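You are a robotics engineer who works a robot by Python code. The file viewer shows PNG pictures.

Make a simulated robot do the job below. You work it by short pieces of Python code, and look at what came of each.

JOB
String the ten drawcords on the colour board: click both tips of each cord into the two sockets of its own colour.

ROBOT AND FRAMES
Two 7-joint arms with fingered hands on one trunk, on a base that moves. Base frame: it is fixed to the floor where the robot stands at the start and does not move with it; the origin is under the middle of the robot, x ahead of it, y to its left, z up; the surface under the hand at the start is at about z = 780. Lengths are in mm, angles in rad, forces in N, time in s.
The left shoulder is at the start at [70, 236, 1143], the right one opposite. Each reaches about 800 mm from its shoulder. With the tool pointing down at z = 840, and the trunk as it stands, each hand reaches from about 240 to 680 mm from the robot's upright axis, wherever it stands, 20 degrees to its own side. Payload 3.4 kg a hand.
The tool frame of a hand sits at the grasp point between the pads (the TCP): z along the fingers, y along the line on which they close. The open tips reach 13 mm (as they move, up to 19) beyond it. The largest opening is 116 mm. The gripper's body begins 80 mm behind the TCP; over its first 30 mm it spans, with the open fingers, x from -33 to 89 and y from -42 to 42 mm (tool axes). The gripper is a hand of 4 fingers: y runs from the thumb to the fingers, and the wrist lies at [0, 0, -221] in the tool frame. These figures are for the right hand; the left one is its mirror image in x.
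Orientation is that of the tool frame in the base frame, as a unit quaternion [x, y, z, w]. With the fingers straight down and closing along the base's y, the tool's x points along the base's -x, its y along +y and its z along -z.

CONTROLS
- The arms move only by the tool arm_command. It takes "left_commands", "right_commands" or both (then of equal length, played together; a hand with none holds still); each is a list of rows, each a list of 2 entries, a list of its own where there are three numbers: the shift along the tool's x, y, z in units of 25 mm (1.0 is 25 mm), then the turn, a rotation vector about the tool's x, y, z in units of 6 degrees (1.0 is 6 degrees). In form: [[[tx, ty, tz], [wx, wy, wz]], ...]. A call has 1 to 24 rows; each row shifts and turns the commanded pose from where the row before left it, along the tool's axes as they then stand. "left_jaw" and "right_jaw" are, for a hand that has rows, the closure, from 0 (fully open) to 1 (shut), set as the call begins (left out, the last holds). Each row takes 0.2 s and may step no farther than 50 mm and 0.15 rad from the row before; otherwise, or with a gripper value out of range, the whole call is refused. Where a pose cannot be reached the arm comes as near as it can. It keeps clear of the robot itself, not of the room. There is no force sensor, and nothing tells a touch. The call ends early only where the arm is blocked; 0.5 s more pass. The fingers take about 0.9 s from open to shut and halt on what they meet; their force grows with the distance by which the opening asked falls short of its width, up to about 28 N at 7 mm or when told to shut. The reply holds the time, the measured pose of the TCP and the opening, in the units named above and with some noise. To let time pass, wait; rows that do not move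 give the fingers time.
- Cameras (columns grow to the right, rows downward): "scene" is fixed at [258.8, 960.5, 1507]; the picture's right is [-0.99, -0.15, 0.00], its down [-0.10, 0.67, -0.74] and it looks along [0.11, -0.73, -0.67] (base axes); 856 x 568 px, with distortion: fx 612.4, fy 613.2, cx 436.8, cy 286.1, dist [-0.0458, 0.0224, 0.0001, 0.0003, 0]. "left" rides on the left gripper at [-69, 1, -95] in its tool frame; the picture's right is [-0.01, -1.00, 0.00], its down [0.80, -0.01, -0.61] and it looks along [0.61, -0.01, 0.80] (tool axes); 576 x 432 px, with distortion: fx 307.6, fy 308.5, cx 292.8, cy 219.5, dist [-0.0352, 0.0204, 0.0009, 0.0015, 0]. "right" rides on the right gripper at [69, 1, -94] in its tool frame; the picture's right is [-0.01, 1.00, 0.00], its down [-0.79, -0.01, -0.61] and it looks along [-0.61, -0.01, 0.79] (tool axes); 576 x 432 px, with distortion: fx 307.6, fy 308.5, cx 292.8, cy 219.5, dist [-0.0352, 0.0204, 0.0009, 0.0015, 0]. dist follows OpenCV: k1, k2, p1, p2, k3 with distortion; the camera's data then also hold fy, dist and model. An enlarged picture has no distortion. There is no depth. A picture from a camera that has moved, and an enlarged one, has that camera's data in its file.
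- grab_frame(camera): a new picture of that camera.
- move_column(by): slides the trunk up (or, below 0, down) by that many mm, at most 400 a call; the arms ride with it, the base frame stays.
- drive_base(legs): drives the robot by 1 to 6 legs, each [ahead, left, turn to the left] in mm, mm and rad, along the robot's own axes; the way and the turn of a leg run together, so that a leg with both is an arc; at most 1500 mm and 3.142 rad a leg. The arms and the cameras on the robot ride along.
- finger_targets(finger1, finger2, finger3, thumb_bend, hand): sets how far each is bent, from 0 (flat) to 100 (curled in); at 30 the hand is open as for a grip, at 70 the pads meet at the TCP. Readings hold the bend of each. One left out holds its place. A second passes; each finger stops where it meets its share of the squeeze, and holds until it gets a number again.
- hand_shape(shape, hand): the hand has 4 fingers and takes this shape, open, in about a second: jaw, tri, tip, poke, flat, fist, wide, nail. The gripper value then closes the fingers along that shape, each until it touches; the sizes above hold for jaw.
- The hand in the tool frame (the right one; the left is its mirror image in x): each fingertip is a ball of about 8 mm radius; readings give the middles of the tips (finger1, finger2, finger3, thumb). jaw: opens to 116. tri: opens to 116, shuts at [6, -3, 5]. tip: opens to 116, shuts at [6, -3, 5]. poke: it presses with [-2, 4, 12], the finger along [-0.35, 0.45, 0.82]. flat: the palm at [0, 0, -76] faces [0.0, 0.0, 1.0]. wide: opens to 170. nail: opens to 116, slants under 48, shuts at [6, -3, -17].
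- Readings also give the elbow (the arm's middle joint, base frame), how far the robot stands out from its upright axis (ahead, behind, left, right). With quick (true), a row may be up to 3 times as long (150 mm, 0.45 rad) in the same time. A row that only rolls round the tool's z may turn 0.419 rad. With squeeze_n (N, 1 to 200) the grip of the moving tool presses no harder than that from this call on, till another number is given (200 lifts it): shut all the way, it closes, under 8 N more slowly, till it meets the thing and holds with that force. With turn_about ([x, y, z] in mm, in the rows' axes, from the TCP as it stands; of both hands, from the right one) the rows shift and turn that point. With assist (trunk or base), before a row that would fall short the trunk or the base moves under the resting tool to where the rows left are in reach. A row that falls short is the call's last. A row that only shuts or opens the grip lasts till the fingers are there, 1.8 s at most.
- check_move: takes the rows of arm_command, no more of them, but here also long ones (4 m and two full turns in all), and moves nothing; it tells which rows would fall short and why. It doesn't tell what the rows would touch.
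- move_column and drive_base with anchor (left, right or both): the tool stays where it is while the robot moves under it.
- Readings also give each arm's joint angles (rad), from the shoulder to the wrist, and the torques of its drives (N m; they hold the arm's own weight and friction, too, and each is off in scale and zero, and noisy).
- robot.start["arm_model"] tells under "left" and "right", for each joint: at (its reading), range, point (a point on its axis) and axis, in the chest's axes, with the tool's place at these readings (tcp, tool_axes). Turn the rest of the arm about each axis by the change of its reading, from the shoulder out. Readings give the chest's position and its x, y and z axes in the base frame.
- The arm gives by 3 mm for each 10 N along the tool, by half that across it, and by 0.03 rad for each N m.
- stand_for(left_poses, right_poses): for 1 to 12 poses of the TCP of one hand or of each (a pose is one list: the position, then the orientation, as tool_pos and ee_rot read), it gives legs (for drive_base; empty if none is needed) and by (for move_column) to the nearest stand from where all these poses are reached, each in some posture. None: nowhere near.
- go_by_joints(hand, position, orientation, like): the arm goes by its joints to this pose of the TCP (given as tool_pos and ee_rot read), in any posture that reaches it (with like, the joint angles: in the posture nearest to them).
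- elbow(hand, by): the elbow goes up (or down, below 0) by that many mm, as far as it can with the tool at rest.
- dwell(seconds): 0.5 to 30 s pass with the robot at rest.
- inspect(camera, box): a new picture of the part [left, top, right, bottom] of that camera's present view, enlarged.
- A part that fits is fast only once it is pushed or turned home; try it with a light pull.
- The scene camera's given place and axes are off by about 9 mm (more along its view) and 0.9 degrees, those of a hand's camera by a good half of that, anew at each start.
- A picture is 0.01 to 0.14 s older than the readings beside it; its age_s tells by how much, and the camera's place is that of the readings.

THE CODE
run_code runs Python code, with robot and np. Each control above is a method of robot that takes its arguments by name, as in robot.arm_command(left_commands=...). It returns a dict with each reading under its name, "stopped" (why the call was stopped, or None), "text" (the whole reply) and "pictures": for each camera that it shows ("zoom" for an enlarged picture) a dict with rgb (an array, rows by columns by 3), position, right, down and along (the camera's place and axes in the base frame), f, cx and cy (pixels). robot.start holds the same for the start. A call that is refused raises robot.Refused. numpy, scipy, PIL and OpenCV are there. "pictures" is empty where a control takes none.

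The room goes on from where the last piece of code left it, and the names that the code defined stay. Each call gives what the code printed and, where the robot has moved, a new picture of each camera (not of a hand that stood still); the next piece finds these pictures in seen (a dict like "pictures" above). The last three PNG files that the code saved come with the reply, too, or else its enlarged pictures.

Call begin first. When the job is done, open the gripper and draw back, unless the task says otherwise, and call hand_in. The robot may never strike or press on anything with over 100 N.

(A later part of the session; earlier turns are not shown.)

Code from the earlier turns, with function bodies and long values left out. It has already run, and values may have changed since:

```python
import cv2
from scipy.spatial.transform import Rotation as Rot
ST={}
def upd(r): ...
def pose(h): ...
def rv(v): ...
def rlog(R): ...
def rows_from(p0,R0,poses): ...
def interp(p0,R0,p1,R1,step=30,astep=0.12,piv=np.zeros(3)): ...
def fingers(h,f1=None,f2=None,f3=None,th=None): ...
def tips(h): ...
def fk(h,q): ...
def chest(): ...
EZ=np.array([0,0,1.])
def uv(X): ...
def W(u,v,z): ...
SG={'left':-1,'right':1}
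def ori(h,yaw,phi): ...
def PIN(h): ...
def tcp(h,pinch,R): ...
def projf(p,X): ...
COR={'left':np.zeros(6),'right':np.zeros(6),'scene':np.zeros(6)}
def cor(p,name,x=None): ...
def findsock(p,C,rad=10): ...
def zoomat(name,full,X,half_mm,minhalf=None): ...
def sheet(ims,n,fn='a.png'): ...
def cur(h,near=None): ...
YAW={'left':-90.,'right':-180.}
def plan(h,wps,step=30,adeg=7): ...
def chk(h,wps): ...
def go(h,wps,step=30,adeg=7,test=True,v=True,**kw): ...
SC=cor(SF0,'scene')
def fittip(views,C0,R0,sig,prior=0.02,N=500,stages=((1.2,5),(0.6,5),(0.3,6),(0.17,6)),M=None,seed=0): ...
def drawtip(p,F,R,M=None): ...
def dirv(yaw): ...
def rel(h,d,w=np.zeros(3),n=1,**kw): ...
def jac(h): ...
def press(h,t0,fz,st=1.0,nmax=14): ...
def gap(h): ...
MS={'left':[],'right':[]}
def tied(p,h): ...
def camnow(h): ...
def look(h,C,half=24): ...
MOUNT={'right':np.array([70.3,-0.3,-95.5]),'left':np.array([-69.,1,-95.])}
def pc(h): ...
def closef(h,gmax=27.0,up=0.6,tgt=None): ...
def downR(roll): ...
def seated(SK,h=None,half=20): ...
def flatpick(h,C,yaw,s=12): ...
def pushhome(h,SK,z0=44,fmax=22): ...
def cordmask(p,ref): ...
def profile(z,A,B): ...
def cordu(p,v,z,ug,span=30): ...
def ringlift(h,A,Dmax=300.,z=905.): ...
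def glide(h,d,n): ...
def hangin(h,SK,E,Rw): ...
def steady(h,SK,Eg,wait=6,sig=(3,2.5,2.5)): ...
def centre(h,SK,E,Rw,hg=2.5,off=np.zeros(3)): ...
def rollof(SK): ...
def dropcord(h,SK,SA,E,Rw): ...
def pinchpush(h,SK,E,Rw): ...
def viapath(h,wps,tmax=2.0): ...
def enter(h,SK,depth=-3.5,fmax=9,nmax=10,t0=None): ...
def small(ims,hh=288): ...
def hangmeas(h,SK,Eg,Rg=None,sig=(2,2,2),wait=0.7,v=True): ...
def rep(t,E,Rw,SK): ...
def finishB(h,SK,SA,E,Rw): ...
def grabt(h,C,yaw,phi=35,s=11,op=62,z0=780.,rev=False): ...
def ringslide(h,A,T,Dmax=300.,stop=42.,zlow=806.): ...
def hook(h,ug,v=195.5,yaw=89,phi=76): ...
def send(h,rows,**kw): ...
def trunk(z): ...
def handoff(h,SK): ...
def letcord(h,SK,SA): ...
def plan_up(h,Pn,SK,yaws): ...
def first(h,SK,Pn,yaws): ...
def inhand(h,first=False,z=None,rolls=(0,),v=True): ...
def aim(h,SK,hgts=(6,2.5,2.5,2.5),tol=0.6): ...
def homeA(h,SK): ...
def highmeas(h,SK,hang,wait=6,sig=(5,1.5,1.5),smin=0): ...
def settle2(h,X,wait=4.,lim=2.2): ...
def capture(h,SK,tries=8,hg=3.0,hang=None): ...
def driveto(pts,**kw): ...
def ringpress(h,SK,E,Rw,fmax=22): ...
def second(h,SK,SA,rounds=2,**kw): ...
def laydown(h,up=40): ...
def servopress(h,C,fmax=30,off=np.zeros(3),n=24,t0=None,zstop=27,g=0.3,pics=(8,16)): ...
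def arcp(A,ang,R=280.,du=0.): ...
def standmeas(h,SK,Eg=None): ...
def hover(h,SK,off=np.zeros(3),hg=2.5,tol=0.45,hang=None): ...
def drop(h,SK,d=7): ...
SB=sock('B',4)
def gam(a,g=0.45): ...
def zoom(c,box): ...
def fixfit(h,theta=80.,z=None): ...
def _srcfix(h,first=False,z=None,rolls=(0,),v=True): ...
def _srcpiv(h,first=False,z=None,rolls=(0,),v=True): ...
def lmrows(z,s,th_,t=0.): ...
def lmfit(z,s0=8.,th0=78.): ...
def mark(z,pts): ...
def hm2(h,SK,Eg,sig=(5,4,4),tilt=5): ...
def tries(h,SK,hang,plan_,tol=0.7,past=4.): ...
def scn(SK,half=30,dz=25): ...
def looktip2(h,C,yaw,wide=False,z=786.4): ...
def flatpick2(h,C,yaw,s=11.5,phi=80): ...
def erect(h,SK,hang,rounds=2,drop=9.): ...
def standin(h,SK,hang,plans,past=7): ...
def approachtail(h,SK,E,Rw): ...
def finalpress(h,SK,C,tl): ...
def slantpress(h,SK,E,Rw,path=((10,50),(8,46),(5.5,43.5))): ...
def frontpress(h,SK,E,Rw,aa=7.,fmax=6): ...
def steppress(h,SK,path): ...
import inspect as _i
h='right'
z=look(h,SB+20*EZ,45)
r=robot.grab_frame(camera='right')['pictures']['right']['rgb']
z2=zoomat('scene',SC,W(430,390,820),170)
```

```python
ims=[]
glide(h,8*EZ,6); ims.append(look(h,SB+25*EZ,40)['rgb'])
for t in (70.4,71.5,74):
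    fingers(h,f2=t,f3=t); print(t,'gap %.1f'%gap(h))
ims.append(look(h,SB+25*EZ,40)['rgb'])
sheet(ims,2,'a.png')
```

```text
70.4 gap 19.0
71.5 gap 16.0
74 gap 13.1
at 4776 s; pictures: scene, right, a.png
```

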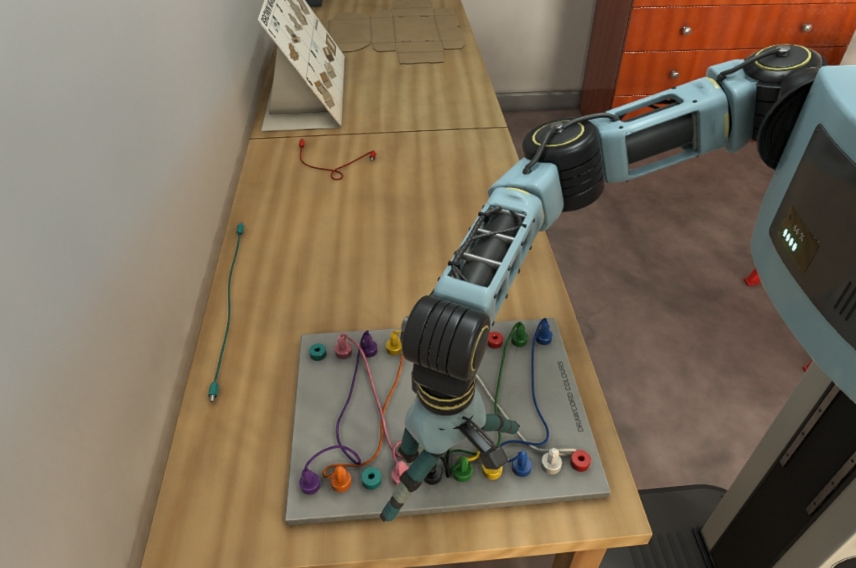

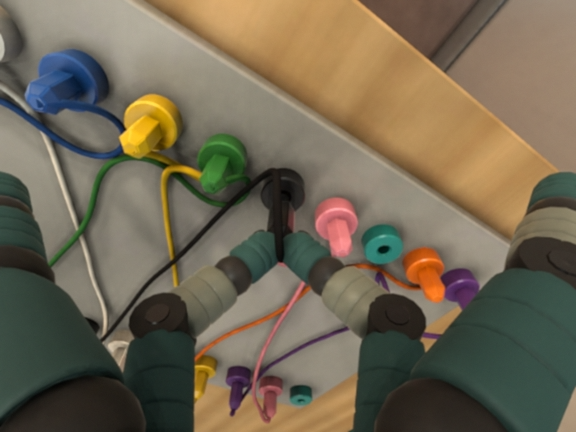

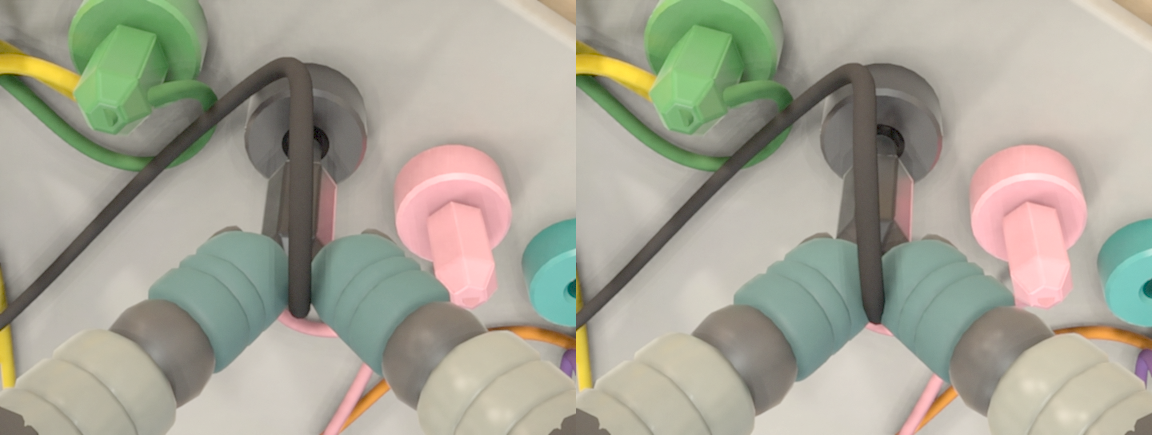

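```python
def ringpos(h): P,R=pose(h); return P+R@pc(h)
def orbit(h,C,dyaw,n=10):
    p0,R0=pose(h); ps=[]
    t=np.arange(1,n+1)/n; s=t-np.sin(2*np.pi*t)/(2*np.pi)
    for k in s:
        Q=rv(np.radians(dyaw)*k*EZ); ps.append((C+Q@(p0-C),Q@R0))
    r=send(h,rows_from(p0,R0,ps)); YAW[h]=cur(h,YAW[h]+dyaw)[1]; return r
ims=[]
z=look(h,SB+14*EZ,28); C,sc=findsock(z,SB,4); print(uv(C-SB),uv(ringpos(h)-C))
for k in range(4):
    orbit(h,C,25); z=look(h,SB+22*EZ,40); C2,sc=findsock(z,SB,4)
    print(YAW[h],uv(C2-SB),uv(ringpos(h)-C2),np.array(ST['right_joint angles']))
    ims.append(z['rgb'])
ims2=zoomat('scene',SC,SB+25*EZ,45)['rgb']
sheet(small(ims+[ims2]),3,'a.png')
```

```text
[1.94 0.81 0.  ] [-4.15  6.11 53.11]
147.5101184194794 [1.3  1.03 0.  ] [-6.7   3.46 53.06] [ 1.3   0.07 -1.49  1.18  1.29 -1.52  0.1 ]
172.35214057358087 [0.91 1.56 0.  ] [-7.38 -1.52 51.65] [ 1.31  0.12 -1.52  1.24  1.32 -1.5  -0.31]
197.13447502353884 [0.42 0.68 0.  ] [-5.74 -4.58 51.85] [ 1.32  0.16 -1.53  1.27  1.33 -1.5  -0.75]
222.26270502435568 [-0.43  1.06  0.  ] [-2.25 -7.02 50.99] [ 1.35  0.18 -1.56  1.27  1.37 -1.47 -1.21]
at 4785 s; pictures: scene, right, a.png
```

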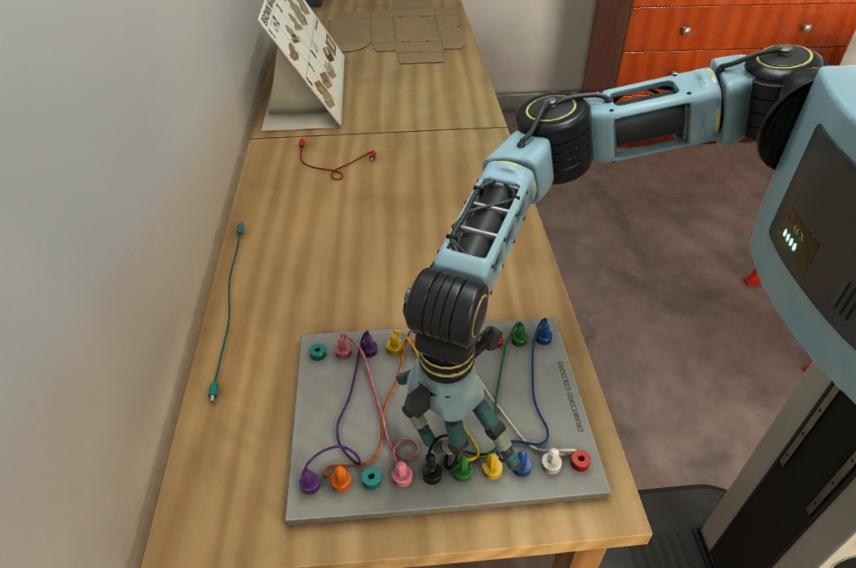

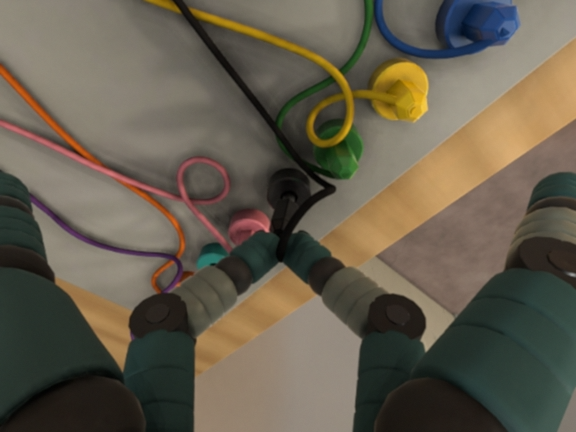

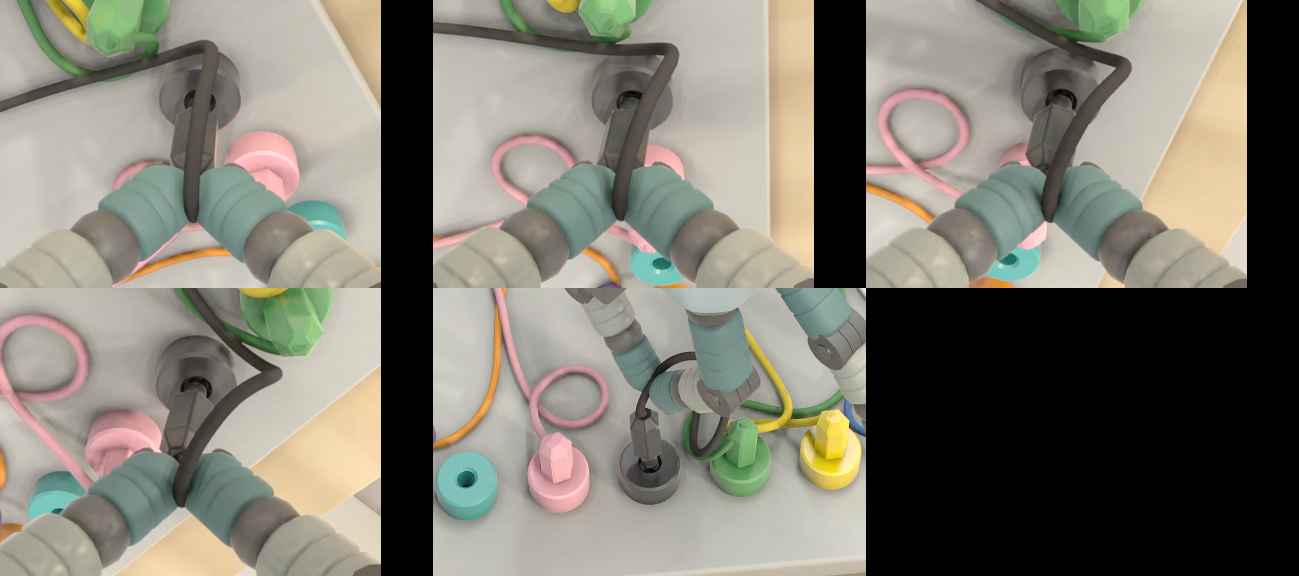

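```python
E,Rw,sc,im=standmeas(h,SB)
z2=zoomat('scene',SC,SB+28*EZ,34); z=look(h,SB+22*EZ,34)
sheet([z['rgb'],z2['rgb']],2,'a.png'); print(uv(ringpos(h)-SB), uv(E-34*Rw[:,0]-SB), uv(dirv(YAW[h])))
```

```text
pin [-0.2 -0.2 -0.6] axis [-0.08  0.09] sc 4.64
[-2.68 -5.96 50.99] [ 2.35 -3.24 33.18] [-0.74 -0.67 -0.  ]
at 4785 s; pictures: a.png
```

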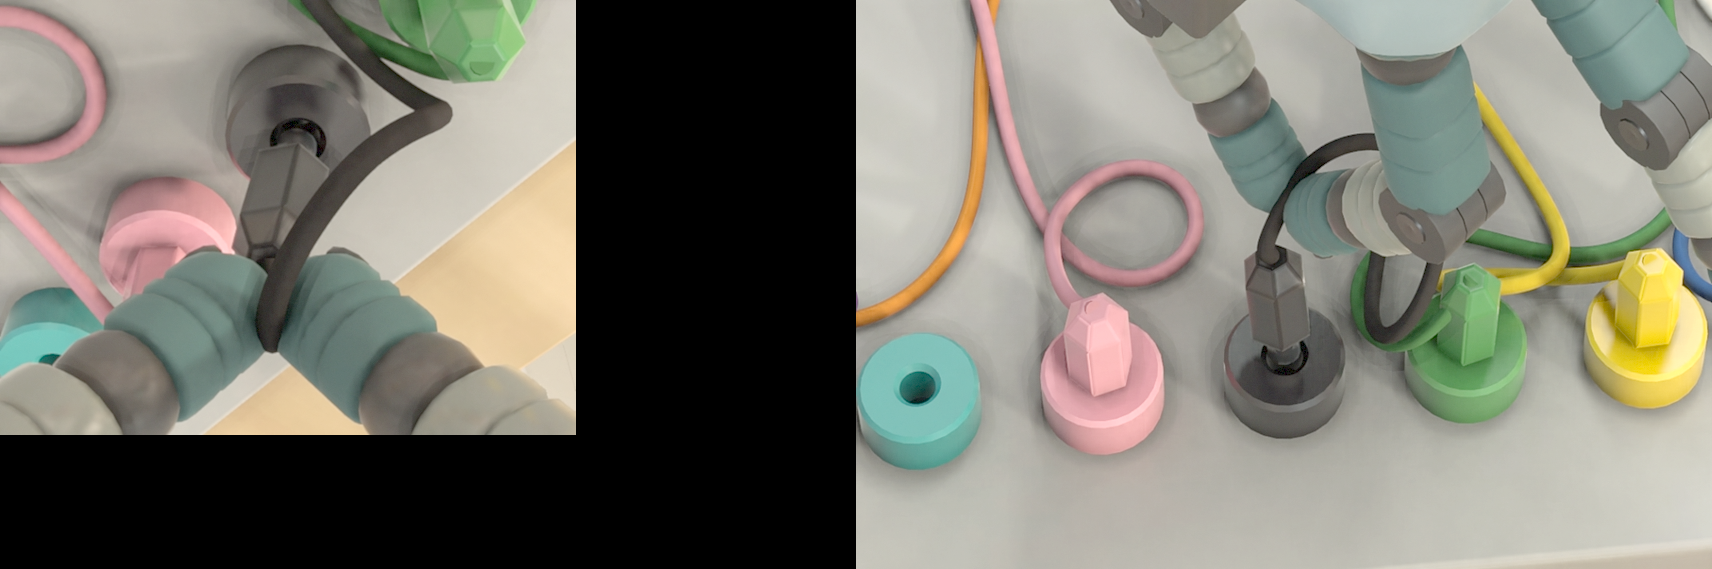

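```python
def servodown(h,SK,zs,gain=0.8,fw=1.0):
    ims=[]; out=None
    for zz in zs:
        E,Rw,sc,im=standmeas(h,SK); a=dirv(YAW[h]); b=np.cross(EZ,a)
        z=look(h,SK+14*EZ,28); C,s_=findsock(z,SK,4)
        tl=(E-34*Rw[:,0]-SK); rp=ringpos(h)-C
        print('   ring a %.1f b %.1f z %.1f | tail a %.1f b %.1f z %.1f'%(rp@a,rp@b,rp[2],tl@a,tl@b,tl[2]))
        ims.append(zoomat('scene',SC,SK+26*EZ,28)['rgb'])
        if sc<3.3 or np.linalg.norm((E-SK)[:2])>2.5: print('lost'); break
        d=-gain*(tl-fw*a); d[2]=0; n=np.linalg.norm(d)
        if n>3: d*=3/n
        if zz is None: break
        d[2]=zz-rp[2]; glide(h,d,6)
    sheet([cv2.resize(i,(428,284)) for i in ims],4,'a.png'); return E,Rw,C
E,Rw,C=servodown(h,SB,[51,50,48.5,47,None])
```

```text
pin [-0.2 -0.3 -0.5] axis [-0.08  0.09] sc 4.64
   ring a 6.3 b 3.8 z 51.0 | tail a 0.5 b 4.0 z 33.3
  pin [-0.2  0.2 -0.5] axis [-0.05  0.05] sc 4.61
   ring a 7.6 b 1.5 z 52.5 | tail a -0.1 b 2.3 z 33.4
  pin [-0.4  0.6 -0.4] axis [-0.12  0.15] sc 4.38
   ring a 8.0 b -0.5 z 49.8 | tail a 0.5 b 5.8 z 33.0
  pin [ 0.3 -0.2 -0.7] axis [-0.08  0.12] sc 4.64
   ring a 8.3 b -3.4 z 47.8 | tail a 0.5 b 5.2 z 33.0
  pin [ 0.4  0.2 -0.1] axis [-0.05  0.07] sc 4.83
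   ring a 8.3 b -6.1 z 47.0 | tail a -0.3 b 3.0 z 33.8
at 4790 s; pictures: scene, right, a.png
```

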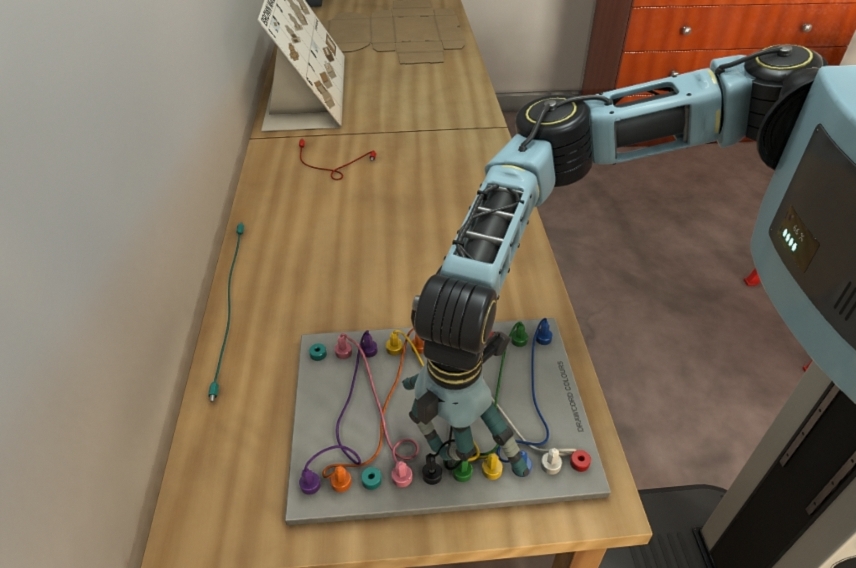

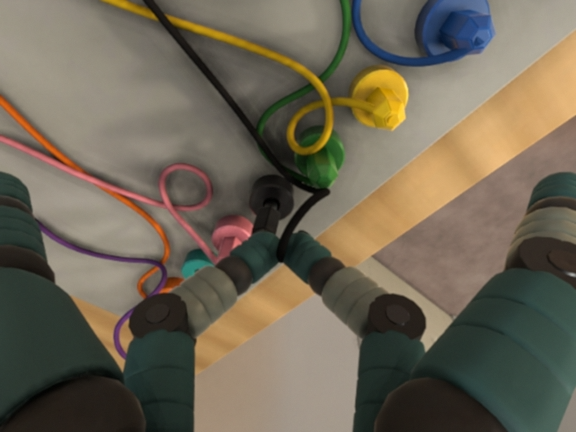

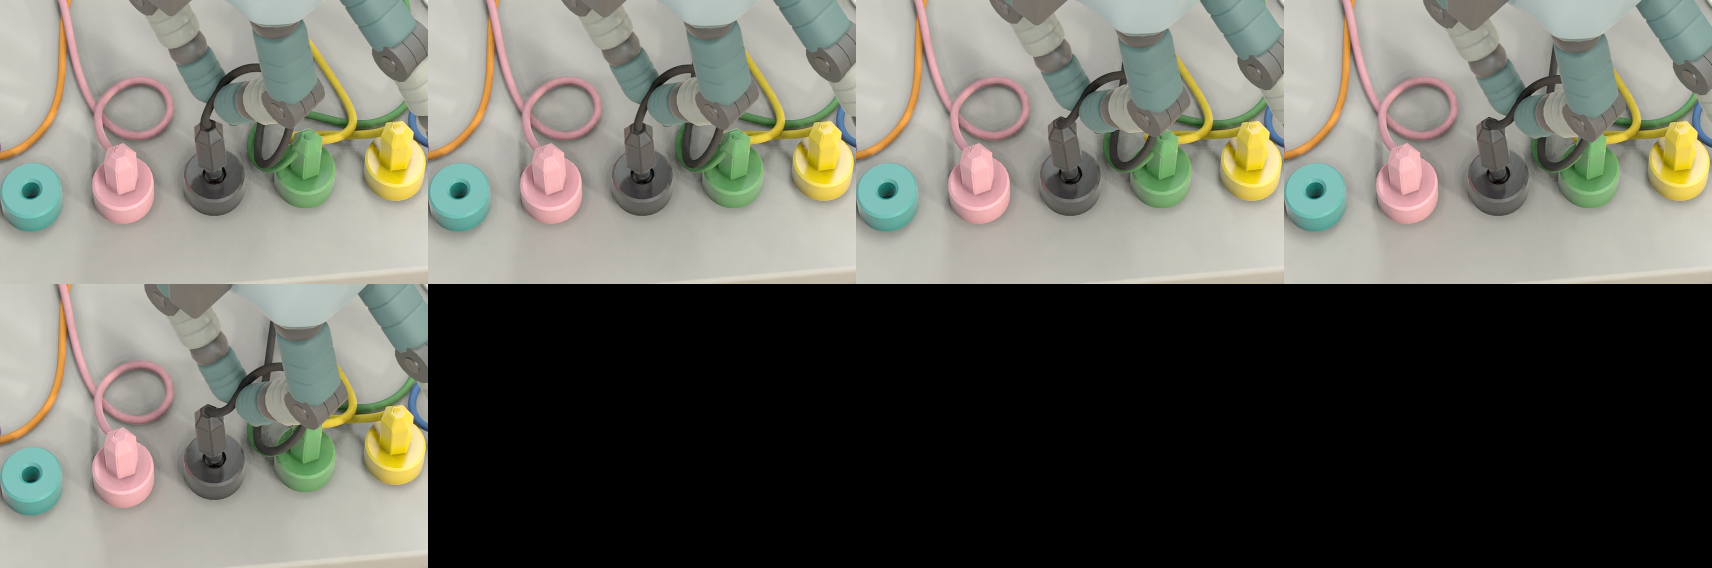

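```python
a=dirv(YAW[h]); b=np.cross(EZ,a)
glide(h,C+8*a-2*b+56*EZ-ringpos(h),10); E,Rw,sc,im=standmeas(h,SB); ims=[zoomat('scene',SC,SB+26*EZ,34)['rgb']]
for k in range(2):
    orbit(h,C,25); z=look(h,SB+22*EZ,40); C2,sc=findsock(z,SB,4); E,Rw,sc,im=standmeas(h,SB)
    print(YAW[h],uv(C2-SB),uv(ringpos(h)-C2),np.array(ST['right_joint angles']))
    ims.append(zoomat('scene',SC,SB+26*EZ,34)['rgb'])
sheet([cv2.resize(i,(570,379)) for i in ims+[z['rgb']]],2,'a.png')
```

```text
pin [-8.8  8.1 -0. ] axis [-0.13  0.23] sc 3.69
  pin [-5.4  1.6  2. ] axis [-0.    0.01] sc 4.35
247.3498705623314 [-0.77  2.09  0.  ] [-6.38 -5.09 56.01] [ 1.37  0.19 -1.58  1.27  1.4  -1.47 -1.66]
  pin [-5.5  0.4  2.6] axis [0.   0.02] sc 4.51
272.1205457702249 [0.1  1.36 0.  ] [-3.87 -7.51 56.59] [ 1.38  0.17 -1.58  1.21  1.41 -1.47 -2.13]
at 4801 s; pictures: scene, right, a.png
```

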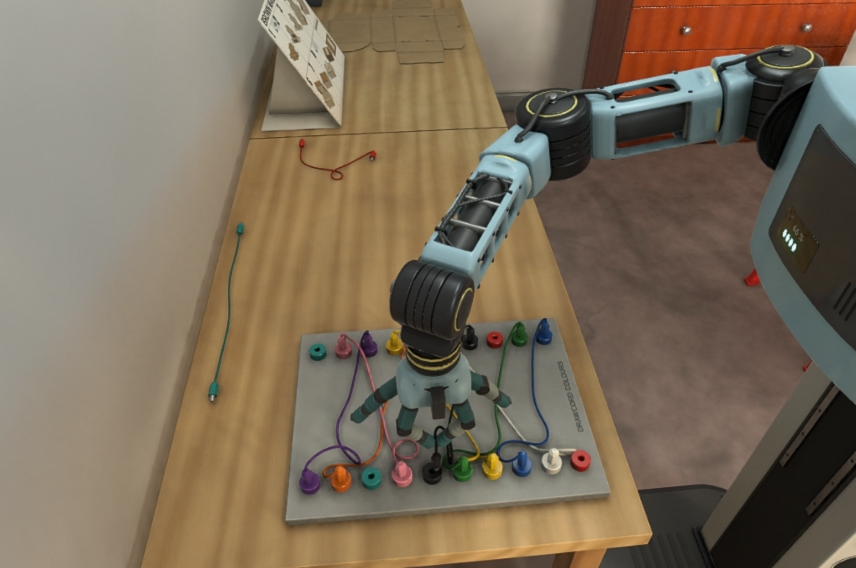

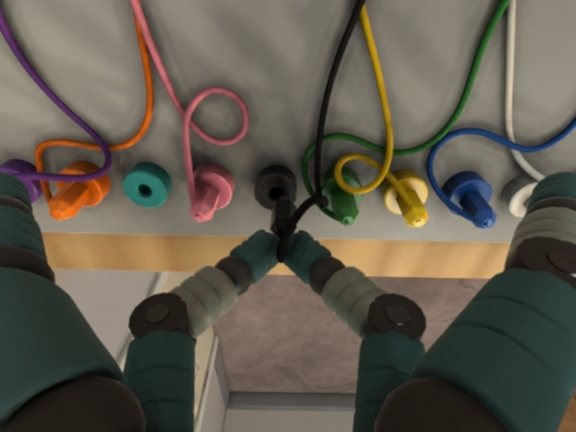

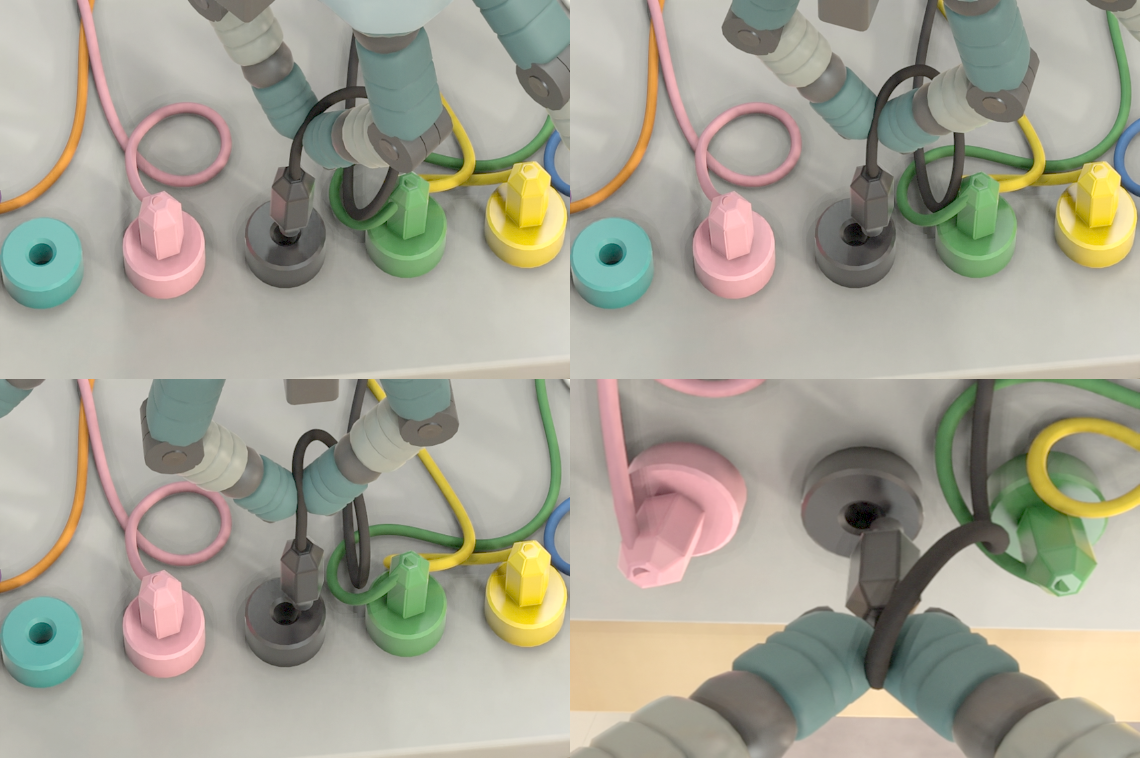

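```python
def sm(h,SK,Eg=None):
    E,Rw,sc,im=standmeas(h,SK,Eg); return E,Rw,sc
ims=[]
E,Rw,sc=sm(h,SB,SB+W(-5.5,0.4,2.6)-W(0,0,0))
for k in range(4):
    e=E-(SB+2.0*EZ)
    if np.linalg.norm(e[:2])<0.4: break
    e[2]*=0.5; glide(h,-0.9*e,8); upd(robot.dwell(seconds=2)); E,Rw,sc=sm(h,SB,SB+2*EZ)
ims.append(zoomat('scene',SC,SB+26*EZ,30)['rgb'])
glide(h,-(E[2]-SB[2]+3)*EZ,5); upd(robot.dwell(seconds=0.5)); E,Rw,sc=sm(h,SB)
ims.append(zoomat('scene',SC,SB+26*EZ,30)['rgb']); z=look(h,SB+20*EZ,28); C,_=findsock(z,SB,4); print(uv(ringpos(h)-C))
sheet([cv2.resize(i,(570,379)) for i in ims+[z['rgb']]],3,'a.png')
```

```text
pin [-5.5  0.3  2.6] axis [-0.    0.02] sc 4.86
  pin [ 0.3 -0.6  2.7] axis [0.   0.02] sc 4.82
  pin [ 0.4 -0.6  2. ] axis [0.01 0.02] sc 4.88
  pin [-0.6 -0.4  2.4] axis [0.01 0.02] sc 4.77
  pin [-0.5  0.8  2.8] axis [0.01 0.02] sc 4.79
  pin [ 3.6 -2.  -0.7] axis [ 0.25 -0.15] sc 4.42
[ 0.66 -6.23 49.89]
at 4818 s; pictures: scene, right, a.png
```

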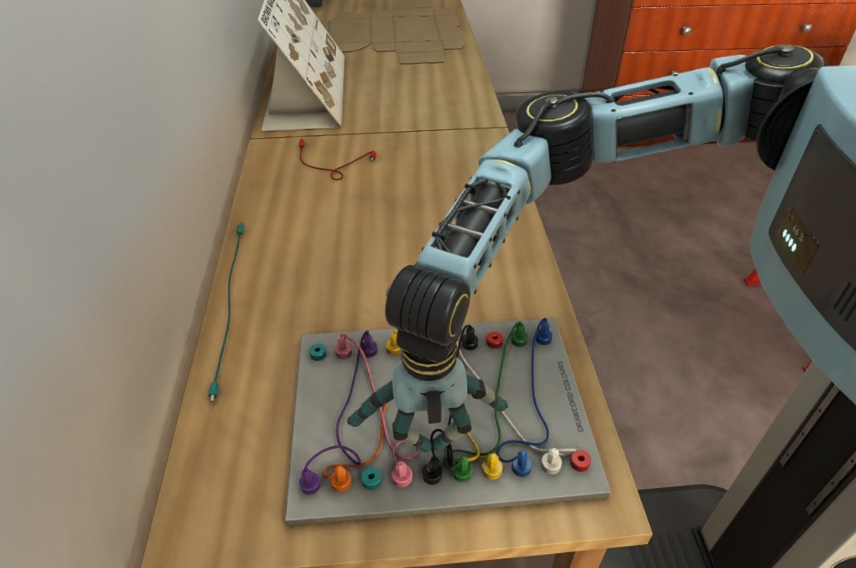

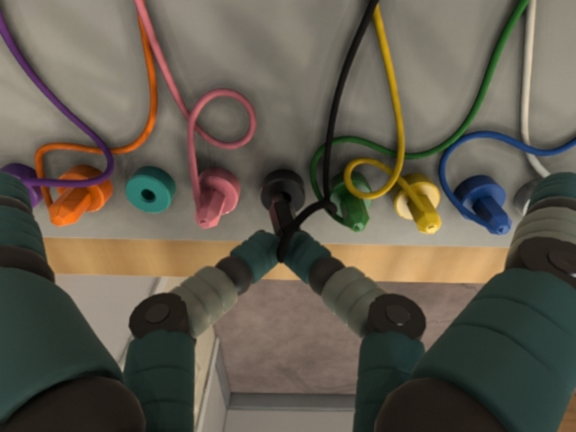

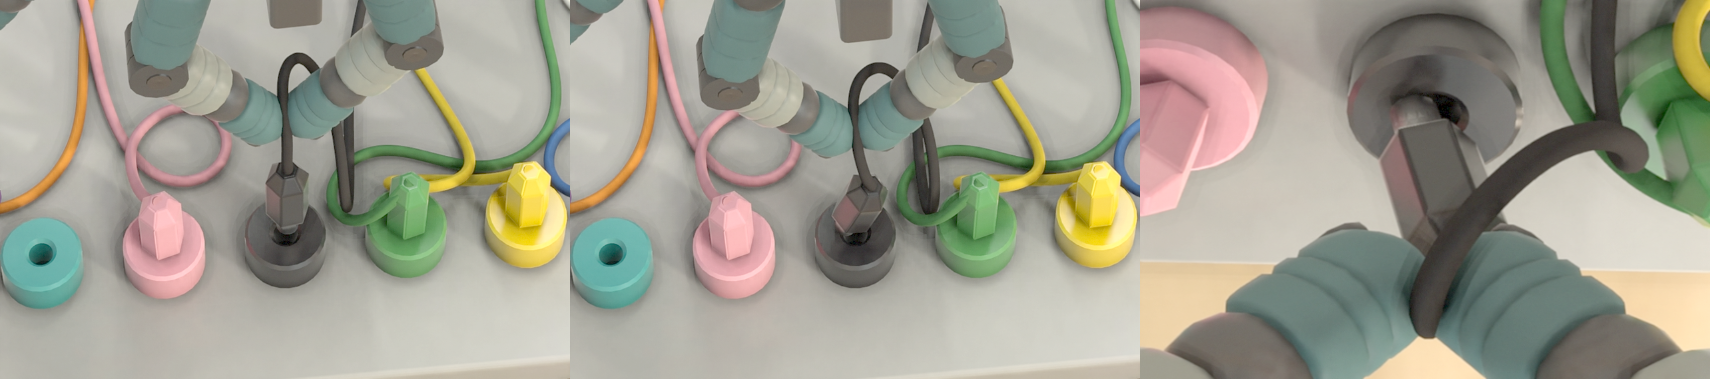

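```python
glide(h,26*EZ,10)
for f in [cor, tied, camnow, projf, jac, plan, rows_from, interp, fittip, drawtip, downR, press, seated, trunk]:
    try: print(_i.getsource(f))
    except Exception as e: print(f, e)
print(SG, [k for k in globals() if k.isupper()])
print(cur('left'), ST['left_joint angles'], tips('left'))
```

```text
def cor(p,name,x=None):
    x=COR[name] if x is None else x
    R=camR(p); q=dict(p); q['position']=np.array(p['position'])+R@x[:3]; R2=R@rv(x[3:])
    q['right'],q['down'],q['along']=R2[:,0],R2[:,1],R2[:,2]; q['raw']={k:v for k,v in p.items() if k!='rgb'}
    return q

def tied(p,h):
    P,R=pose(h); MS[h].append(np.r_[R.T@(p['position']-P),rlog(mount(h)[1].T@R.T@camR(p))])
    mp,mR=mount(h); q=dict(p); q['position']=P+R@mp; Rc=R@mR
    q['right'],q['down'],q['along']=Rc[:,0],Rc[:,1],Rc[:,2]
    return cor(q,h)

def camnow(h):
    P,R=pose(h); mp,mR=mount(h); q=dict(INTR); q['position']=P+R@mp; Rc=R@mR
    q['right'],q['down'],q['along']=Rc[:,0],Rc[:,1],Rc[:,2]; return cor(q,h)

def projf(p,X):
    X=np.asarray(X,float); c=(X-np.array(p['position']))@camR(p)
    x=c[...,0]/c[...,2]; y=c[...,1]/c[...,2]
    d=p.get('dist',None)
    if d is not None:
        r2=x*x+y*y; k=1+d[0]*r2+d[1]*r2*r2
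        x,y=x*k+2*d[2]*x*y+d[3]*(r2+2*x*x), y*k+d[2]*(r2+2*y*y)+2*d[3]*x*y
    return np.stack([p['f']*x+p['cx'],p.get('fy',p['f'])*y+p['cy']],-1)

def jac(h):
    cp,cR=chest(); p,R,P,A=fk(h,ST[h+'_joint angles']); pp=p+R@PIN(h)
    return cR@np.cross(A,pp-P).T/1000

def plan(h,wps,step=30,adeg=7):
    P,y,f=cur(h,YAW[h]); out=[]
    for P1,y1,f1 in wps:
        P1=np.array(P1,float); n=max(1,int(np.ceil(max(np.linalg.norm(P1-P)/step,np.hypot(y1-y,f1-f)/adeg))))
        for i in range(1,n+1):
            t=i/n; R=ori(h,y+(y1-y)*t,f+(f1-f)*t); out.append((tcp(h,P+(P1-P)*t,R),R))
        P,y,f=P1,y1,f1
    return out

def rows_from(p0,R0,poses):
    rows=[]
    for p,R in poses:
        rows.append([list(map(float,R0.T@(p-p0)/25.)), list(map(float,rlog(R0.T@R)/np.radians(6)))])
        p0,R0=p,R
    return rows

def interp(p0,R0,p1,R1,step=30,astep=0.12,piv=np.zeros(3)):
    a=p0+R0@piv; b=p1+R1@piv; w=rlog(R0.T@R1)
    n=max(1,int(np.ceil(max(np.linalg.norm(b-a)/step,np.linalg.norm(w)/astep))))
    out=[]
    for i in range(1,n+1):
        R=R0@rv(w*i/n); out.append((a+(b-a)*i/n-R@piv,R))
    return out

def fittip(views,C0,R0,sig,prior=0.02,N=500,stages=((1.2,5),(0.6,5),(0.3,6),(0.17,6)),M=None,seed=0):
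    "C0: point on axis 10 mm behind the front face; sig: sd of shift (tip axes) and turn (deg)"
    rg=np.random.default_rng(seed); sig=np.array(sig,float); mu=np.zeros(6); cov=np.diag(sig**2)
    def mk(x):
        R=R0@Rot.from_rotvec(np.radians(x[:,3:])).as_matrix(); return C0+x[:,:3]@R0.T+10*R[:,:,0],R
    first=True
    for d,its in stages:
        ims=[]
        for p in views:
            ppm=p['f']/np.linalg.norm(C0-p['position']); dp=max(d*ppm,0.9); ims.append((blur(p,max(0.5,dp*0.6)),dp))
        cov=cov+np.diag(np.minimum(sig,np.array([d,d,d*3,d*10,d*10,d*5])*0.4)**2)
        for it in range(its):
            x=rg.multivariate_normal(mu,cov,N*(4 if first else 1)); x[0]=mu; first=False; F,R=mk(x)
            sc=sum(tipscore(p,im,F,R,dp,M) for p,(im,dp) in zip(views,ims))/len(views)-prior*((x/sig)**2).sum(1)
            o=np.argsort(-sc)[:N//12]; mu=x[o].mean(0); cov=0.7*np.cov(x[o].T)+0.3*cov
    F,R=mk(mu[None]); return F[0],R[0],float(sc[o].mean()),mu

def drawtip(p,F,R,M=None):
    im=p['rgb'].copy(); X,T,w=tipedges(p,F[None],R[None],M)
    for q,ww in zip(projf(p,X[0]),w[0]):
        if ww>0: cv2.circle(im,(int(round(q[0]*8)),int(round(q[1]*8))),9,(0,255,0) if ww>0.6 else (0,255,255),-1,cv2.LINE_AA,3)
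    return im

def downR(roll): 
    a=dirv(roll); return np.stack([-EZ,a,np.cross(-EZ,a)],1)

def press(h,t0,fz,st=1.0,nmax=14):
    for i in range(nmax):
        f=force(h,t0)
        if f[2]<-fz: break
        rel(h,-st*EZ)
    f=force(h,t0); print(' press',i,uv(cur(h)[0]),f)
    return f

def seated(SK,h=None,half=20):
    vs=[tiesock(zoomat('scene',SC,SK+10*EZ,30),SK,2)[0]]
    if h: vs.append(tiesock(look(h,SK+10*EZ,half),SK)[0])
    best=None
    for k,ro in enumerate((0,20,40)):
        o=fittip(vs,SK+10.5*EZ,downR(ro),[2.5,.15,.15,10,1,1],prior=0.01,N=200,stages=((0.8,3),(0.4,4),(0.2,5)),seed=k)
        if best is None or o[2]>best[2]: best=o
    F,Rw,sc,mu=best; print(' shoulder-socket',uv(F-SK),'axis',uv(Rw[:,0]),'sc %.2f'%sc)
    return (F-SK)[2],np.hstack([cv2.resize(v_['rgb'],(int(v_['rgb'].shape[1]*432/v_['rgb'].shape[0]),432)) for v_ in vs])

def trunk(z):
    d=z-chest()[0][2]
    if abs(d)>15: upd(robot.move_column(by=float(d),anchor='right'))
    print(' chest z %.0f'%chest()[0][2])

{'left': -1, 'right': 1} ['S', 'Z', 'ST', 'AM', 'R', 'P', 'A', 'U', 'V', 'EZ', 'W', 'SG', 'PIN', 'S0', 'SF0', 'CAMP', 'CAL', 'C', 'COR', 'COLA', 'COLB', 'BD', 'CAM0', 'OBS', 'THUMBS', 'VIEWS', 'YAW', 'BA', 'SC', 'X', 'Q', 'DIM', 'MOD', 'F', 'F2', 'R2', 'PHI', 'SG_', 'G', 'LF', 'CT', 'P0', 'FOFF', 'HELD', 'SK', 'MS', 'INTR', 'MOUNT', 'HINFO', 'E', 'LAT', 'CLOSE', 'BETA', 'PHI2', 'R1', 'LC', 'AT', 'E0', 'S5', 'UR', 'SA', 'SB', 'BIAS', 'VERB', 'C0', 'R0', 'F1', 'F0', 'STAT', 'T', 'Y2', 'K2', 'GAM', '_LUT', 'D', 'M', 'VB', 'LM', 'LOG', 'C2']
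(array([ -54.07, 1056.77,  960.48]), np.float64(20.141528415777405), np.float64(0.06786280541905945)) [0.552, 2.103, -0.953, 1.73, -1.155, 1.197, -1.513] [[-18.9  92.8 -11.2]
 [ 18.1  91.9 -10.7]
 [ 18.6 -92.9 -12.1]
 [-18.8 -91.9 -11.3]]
at 4821 s; pictures: scene, right
```

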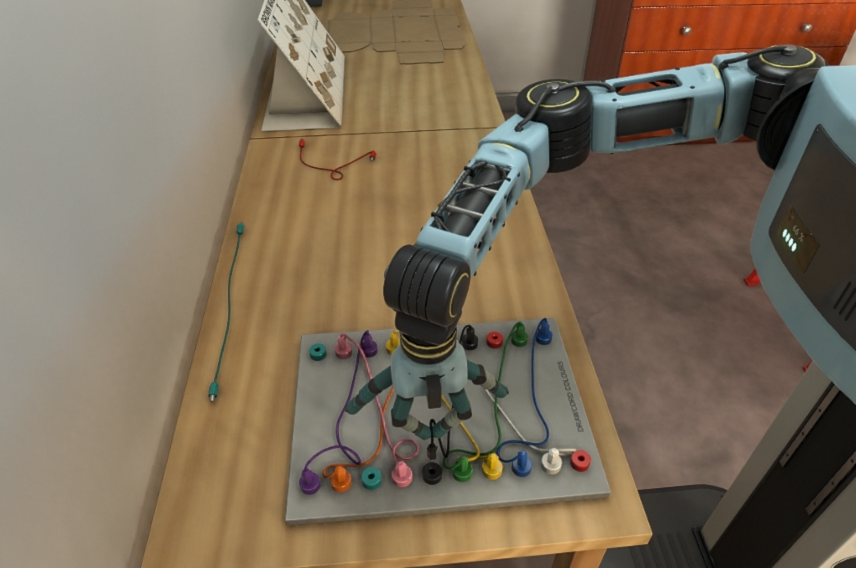

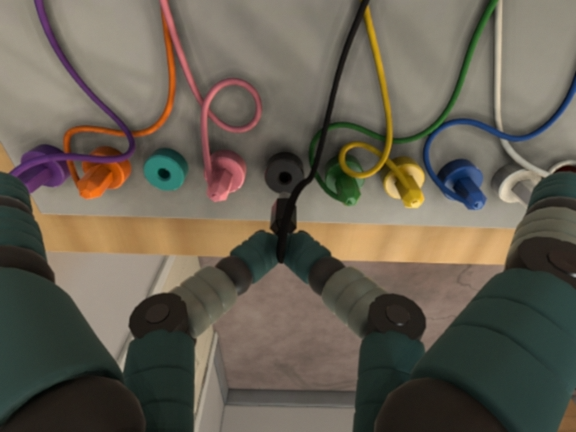

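```python
print({k:np.round(v,4) for k,v in COR.items()}); print({k:len(v) for k,v in MS.items()})
L='left'; print(uv(cur(L)[0]),YAW, uv(SB), uv(ringpos(h)-SB), chest()[0], uv(np.array(ST['left_elbow'])))
YAW[L]=cur(L,0)[1]
for yw in (-90,-75,-60):
  for ph in (85,75):
    wps=[(W(330,760,960),-20,30),(SB-110*dirv(yw)+90*EZ,yw,ph),(SB-60*dirv(yw)+45*EZ,yw,ph),(SB+45*EZ,yw,ph),(SB+12*EZ,yw,ph)]
    print(yw,ph,chk(L,wps))
```

```text
{'left': array([ 5.72,  2.73,  2.21,  0.  ,  0.  , -0.  ]), 'right': array([ 6.31, -3.95, -0.69, -0.01, -0.  , -0.01]), 'scene': array([ 3.91,  0.61, -7.79, -0.01, -0.  , -0.01])}
{'left': 6, 'right': 1215}
[ 208.62 1037.38  960.48] {'left': np.float64(19.888643376933803), 'right': np.float64(272.1205457702249)} [453.44 467.6  805.99] [ 0.83 -7.58 76.59] [-172.4  419.8 1177.2] [ -43.21  928.85 1283.  ]
-90 85 (False, 'left hand would fall short: row 17, 18, 19, 20, 21, 22 (row 17: joint 7 at its end (1 is at the shoulder); short by 15.0 mm and 0.105 rad; another posture of the arm reaches the last pose; with assist the robot looks for a place from which the rows are in reach)')
-90 75 (False, 'left hand would fall short: row 18, 19, 20, 21, 22 (row 18: joint 7 at its end (1 is at the shoulder); short by 23.0 mm and 0.0 rad; another posture of the arm reaches the last pose; with assist the robot looks for a place from which the rows are in reach)')
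-75 85 (False, 'left hand would fall short: row 17, 18, 19, 20, 21 (row 17: joint 7 at its end (1 is at the shoulder); short by 11.0 mm and 0.0 rad; another posture of the arm reaches the last pose; with assist the robot looks for a place from which the rows are in reach)')
-75 75 (True, 'every row is in reach')
-60 85 (True, 'every row is in reach')
-60 75 (True, 'every row is in reach')
at 4824 s; pictures: scene
```

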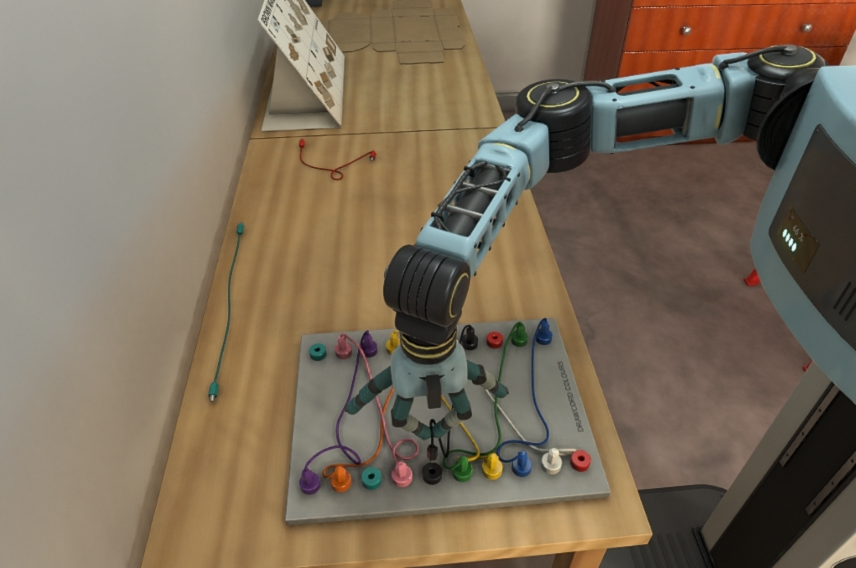

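```python
ims=[robot.grab_frame(camera='left')['pictures']['left']['rgb']]
print(chk(L,[(W(230,960,1000),0,50),(W(230,960,1000),-30,75)]))
go(L,[(W(215,1010,990),15,45)]); ims.append(robot.grab_frame(camera='left')['pictures']['left']['rgb'])
go(L,[(W(215,1000,1000),-10,80)]); ims.append(robot.grab_frame(camera='left')['pictures']['left']['rgb'])
sheet(ims,3,'a.png'); print(uv(np.array(SC['position'])), MOUNT)
```

```text
(False, 'left hand would fall short: row 6, 7, 8 (row 6: joint 2 at its end (1 is at the shoulder); short by 8.0 mm and 0.07 rad; another posture of the arm reaches the last pose; with assist the robot looks for a place from which the rows are in reach)')
left pinch [ 216.96 1010.64  990.2 ] err [1.96 0.64 0.2 ] yaw 15.0 phi 44.9 q [ 1.34  2.56 -1.56  2.28 -1.47  0.58 -1.62] elb [-202.  858. 1226.]
Traceback (most recent call last):
  File "code313", line 4, in <module>
    go(L,[(W(215,1000,1000),-10,80)]); ims.append(robot.grab_frame(camera='left')['pictures']['left']['rgb'])
    ~~^^^^^^^^^^^^^^^^^^^^^^^^^^^^^^^
  File "code13", line 28, in go
    if not ok: raise Halt(t)
               ^^^^^^^^^^^^^
Halt: left hand would fall short: row 1, 2, 3, 4, 5 (row 1: joint 2 at its end (1 is at the shoulder); short by 6.0 mm and 0.157 rad; another posture of the arm reaches the last pose; with assist the robot looks for a place from which the rows are in reach)
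at 4826 s; pictures: scene, left
```

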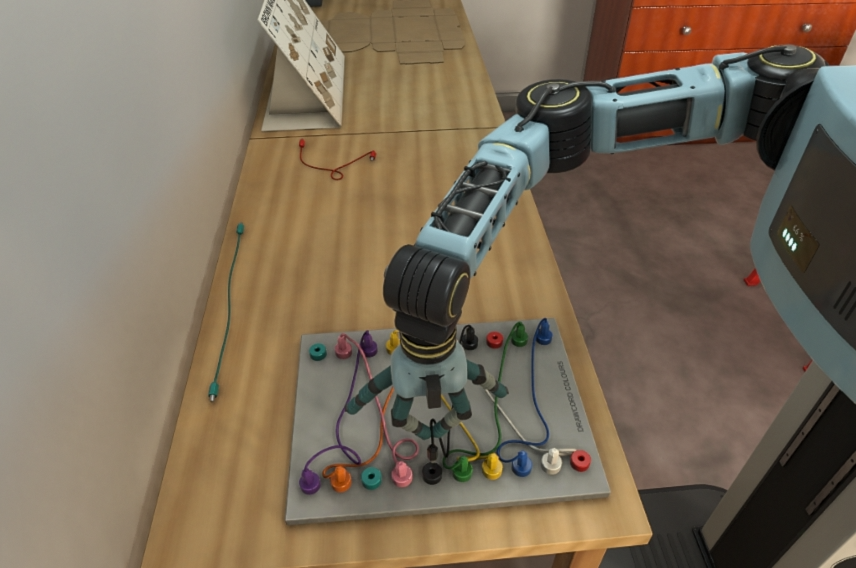

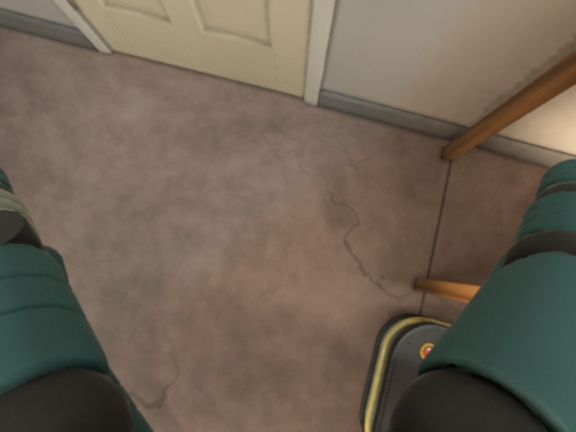

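```python
from scipy.optimize import least_squares
def ikall(h,P,yaw,phi,n=30,seed=0,q0=None):
    cp,cR=chest(); R=ori(h,yaw,phi); p=tcp(h,P,R); pl=cR.T@(p-cp); Rl=cR.T@R
    rgs=np.array(robot.start['arm_model'][h]['range']); rg=np.random.default_rng(seed); out=[]
    mid=rgs.mean(1); hw=(rgs[:,1]-rgs[:,0])/2
    def f(q):
        a,b,_,_=fk(h,q); return np.r_[(a-pl)/10,rlog(Rl.T@b)*20,0.3*((q-mid)/hw)**3]
    for k in range(n):
        s=least_squares(f,rg.uniform(rgs[:,0],rgs[:,1]) if q0 is None else q0,bounds=(rgs[:,0],rgs[:,1]),max_nfev=80)
        if np.linalg.norm(s.fun[:6])<0.1 and not any(np.abs(s.x-o[1]).max()<0.2 for o in out):
            el=cp+cR@fk(h,s.x)[2][3]; out.append((np.min(np.minimum(s.x-rgs[:,0],rgs[:,1]-s.x)),s.x,uv(el).round()))
        if q0 is not None: break
    return sorted(out,key=lambda o:-o[0])
print(robot.start['arm_model'][L]['range'])
for yw,ph in ((-90,85),(-80,80)):
    for o in ikall(L,SB+15*EZ,yw,ph): print(yw,ph,'%.2f'%o[0],o[1],o[2])
```

```text
[[-1.15192, 2.96706], [-0.40143, 2.56563], [-2.56563, 2.56563], [0.03491, 2.51327], [-2.86234, 2.86234], [-2.00713, 2.00713], [-3.00197, 3.00197]]
-90 85 0.60 [ 0.57  0.2  -0.43  0.82  1.93 -1.38 -0.25] [169. 729. 964.]
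-90 85 0.49 [ 1.01  0.44 -1.7   0.82  0.05  1.14  2.51] [ 220.  776. 1036.]
-90 85 0.30 [ 1.21  0.36 -2.23  0.82 -2.56 -1.2  -0.82] [ 243.  761. 1069.]
-90 85 0.09 [ 1.29 -0.26  2.47  0.81  2.19  1.76  2.22] [ 253.  631. 1081.]
-90 85 0.08 [ 1.23 -0.33  2.27  0.81 -0.76 -1.81 -0.87] [ 246.  619. 1071.]
-80 80 0.67 [ 0.37  0.27 -0.4   1.19  1.81 -1.13 -0.04] [124. 749. 939.]
-80 80 0.58 [ 1.09  0.61 -1.82  1.19  0.22  0.77  2.42] [ 211.  820. 1060.]
-80 80 0.36 [ 1.3   0.52 -2.21  1.19 -2.47 -0.85 -0.95] [ 237.  803. 1095.]
-80 80 0.00 [ 1.46 -0.38  2.57  1.19 -0.9  -1.67 -1.05] [ 257.  599. 1125.]
-80 80 0.00 [ 1.46 -0.38  2.57  1.19  2.24  1.67  2.09] [ 257.  599. 1125.]
at 4826 s; pictures: none, as the robot has not moved
```

```python
qA=np.array([0.57,0.2,-0.43,0.82,1.93,-1.38,-0.25])
Pm,ym,fm=W(390,790,960),-55,70
o=ikall(L,Pm,ym,fm,q0=qA); print(o)
Rm=ori(L,ym,fm)
r=upd(robot.go_by_joints(hand=L,position=[float(x) for x in tcp(L,Pm,Rm)],orientation=[float(x) for x in Rot.from_matrix(Rm).as_quat()],like=[float(x) for x in o[0][1]]))
YAW[L]=cur(L,ym)[1]; print(uv(cur(L)[0]),cur(L)[1:],ST['left_joint angles'],uv(np.array(ST['left_elbow'])),chest()[0],uv(ringpos(h)-SB))
for yw,ph in ((-90,85),(-80,82)):
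    print(chk(L,[(SB-130*dirv(yw)+70*EZ,yw,ph),(SB-60*dirv(yw)+45*EZ,yw,ph),(SB+45*EZ,yw,ph),(SB+12*EZ,yw,ph)]))
```

```text
[(np.float64(0.6920028394565456), array([-0.21,  0.73,  0.5 ,  1.81,  1.88, -1.32,  0.44]), array([-14., 880., 982.]))]
[389.73 789.9  959.4 ] (np.float64(-54.92665657750972), np.float64(70.1137822504512)) [-0.302, 0.822, 0.504, 1.824, 1.986, -1.23, 0.41] [ -24.21  894.91 1003.8 ] [-172.6  421.  1177.5] [ 1.1  -7.34 76.69]
(True, 'every row is in reach')
(True, 'every row is in reach')
at 4831 s; pictures: scene, left
```

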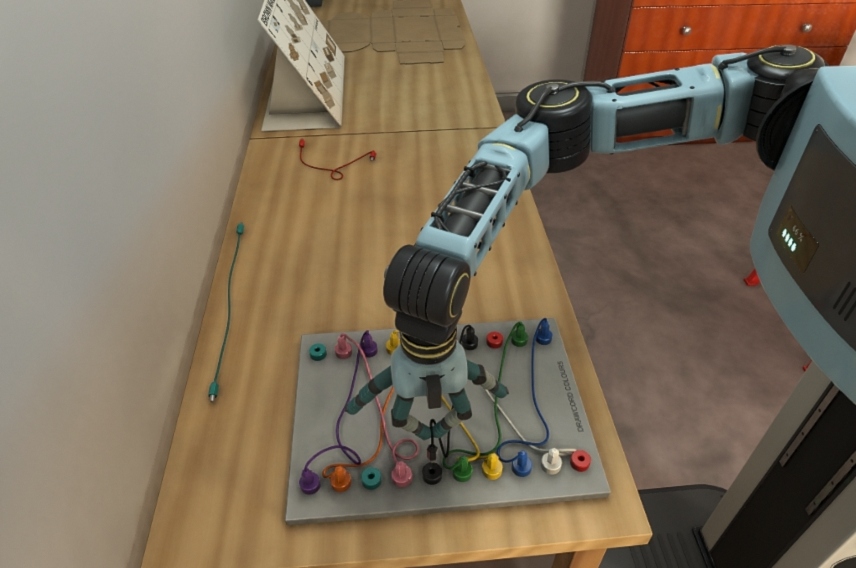

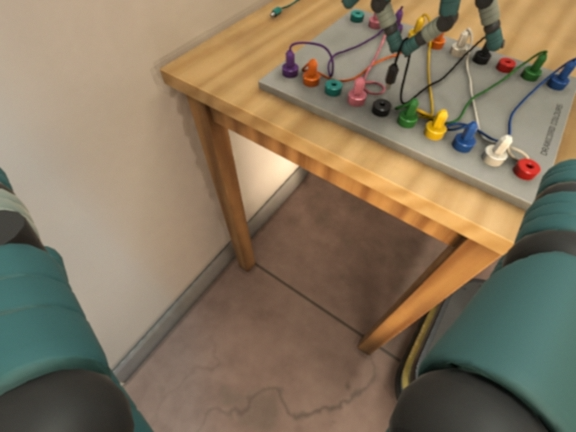

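```python
fingers(L,f2=60,f3=60); print(tips(L))
yw,ph=-88,85
go(L,[(SB-130*dirv(yw)+70*EZ,yw,ph),(SB-60*dirv(yw)+45*EZ,yw,ph)],step=20)
print(chest()[0],uv(ringpos(h)-SB))
zl=look(L,SB+25*EZ,45); zr=look(h,SB+25*EZ,40); zs=zoomat('scene',SC,SB+30*EZ,60)
print(uv(findsock(zl,SB,8)[0]-SB),uv(findsock(zr,SB,4)[0]-SB))
sheet([zl['rgb'],zr['rgb'],cv2.resize(zs['rgb'],(576,382))],3,'a.png')
```

```text
[[-18.9  92.8 -11.2]
 [ 18.8  47.9  11.5]
 [ 19.2 -54.7  10.4]
 [-18.8 -91.9 -11.3]]
left pinch [452.38 529.39 851.67] err [1.03 1.83 0.68] yaw -87.9 phi 84.8 q [ 0.45  0.32 -0.28  1.07  1.9  -1.45 -0.11] elb [142. 764. 950.]
[-171.1  419.9 1176.6] [ 0.93 -7.61 76.79]
[0.07 3.68 0.  ] [-0.13  0.47  0.  ]
at 4837 s; pictures: scene, left, a.png
```

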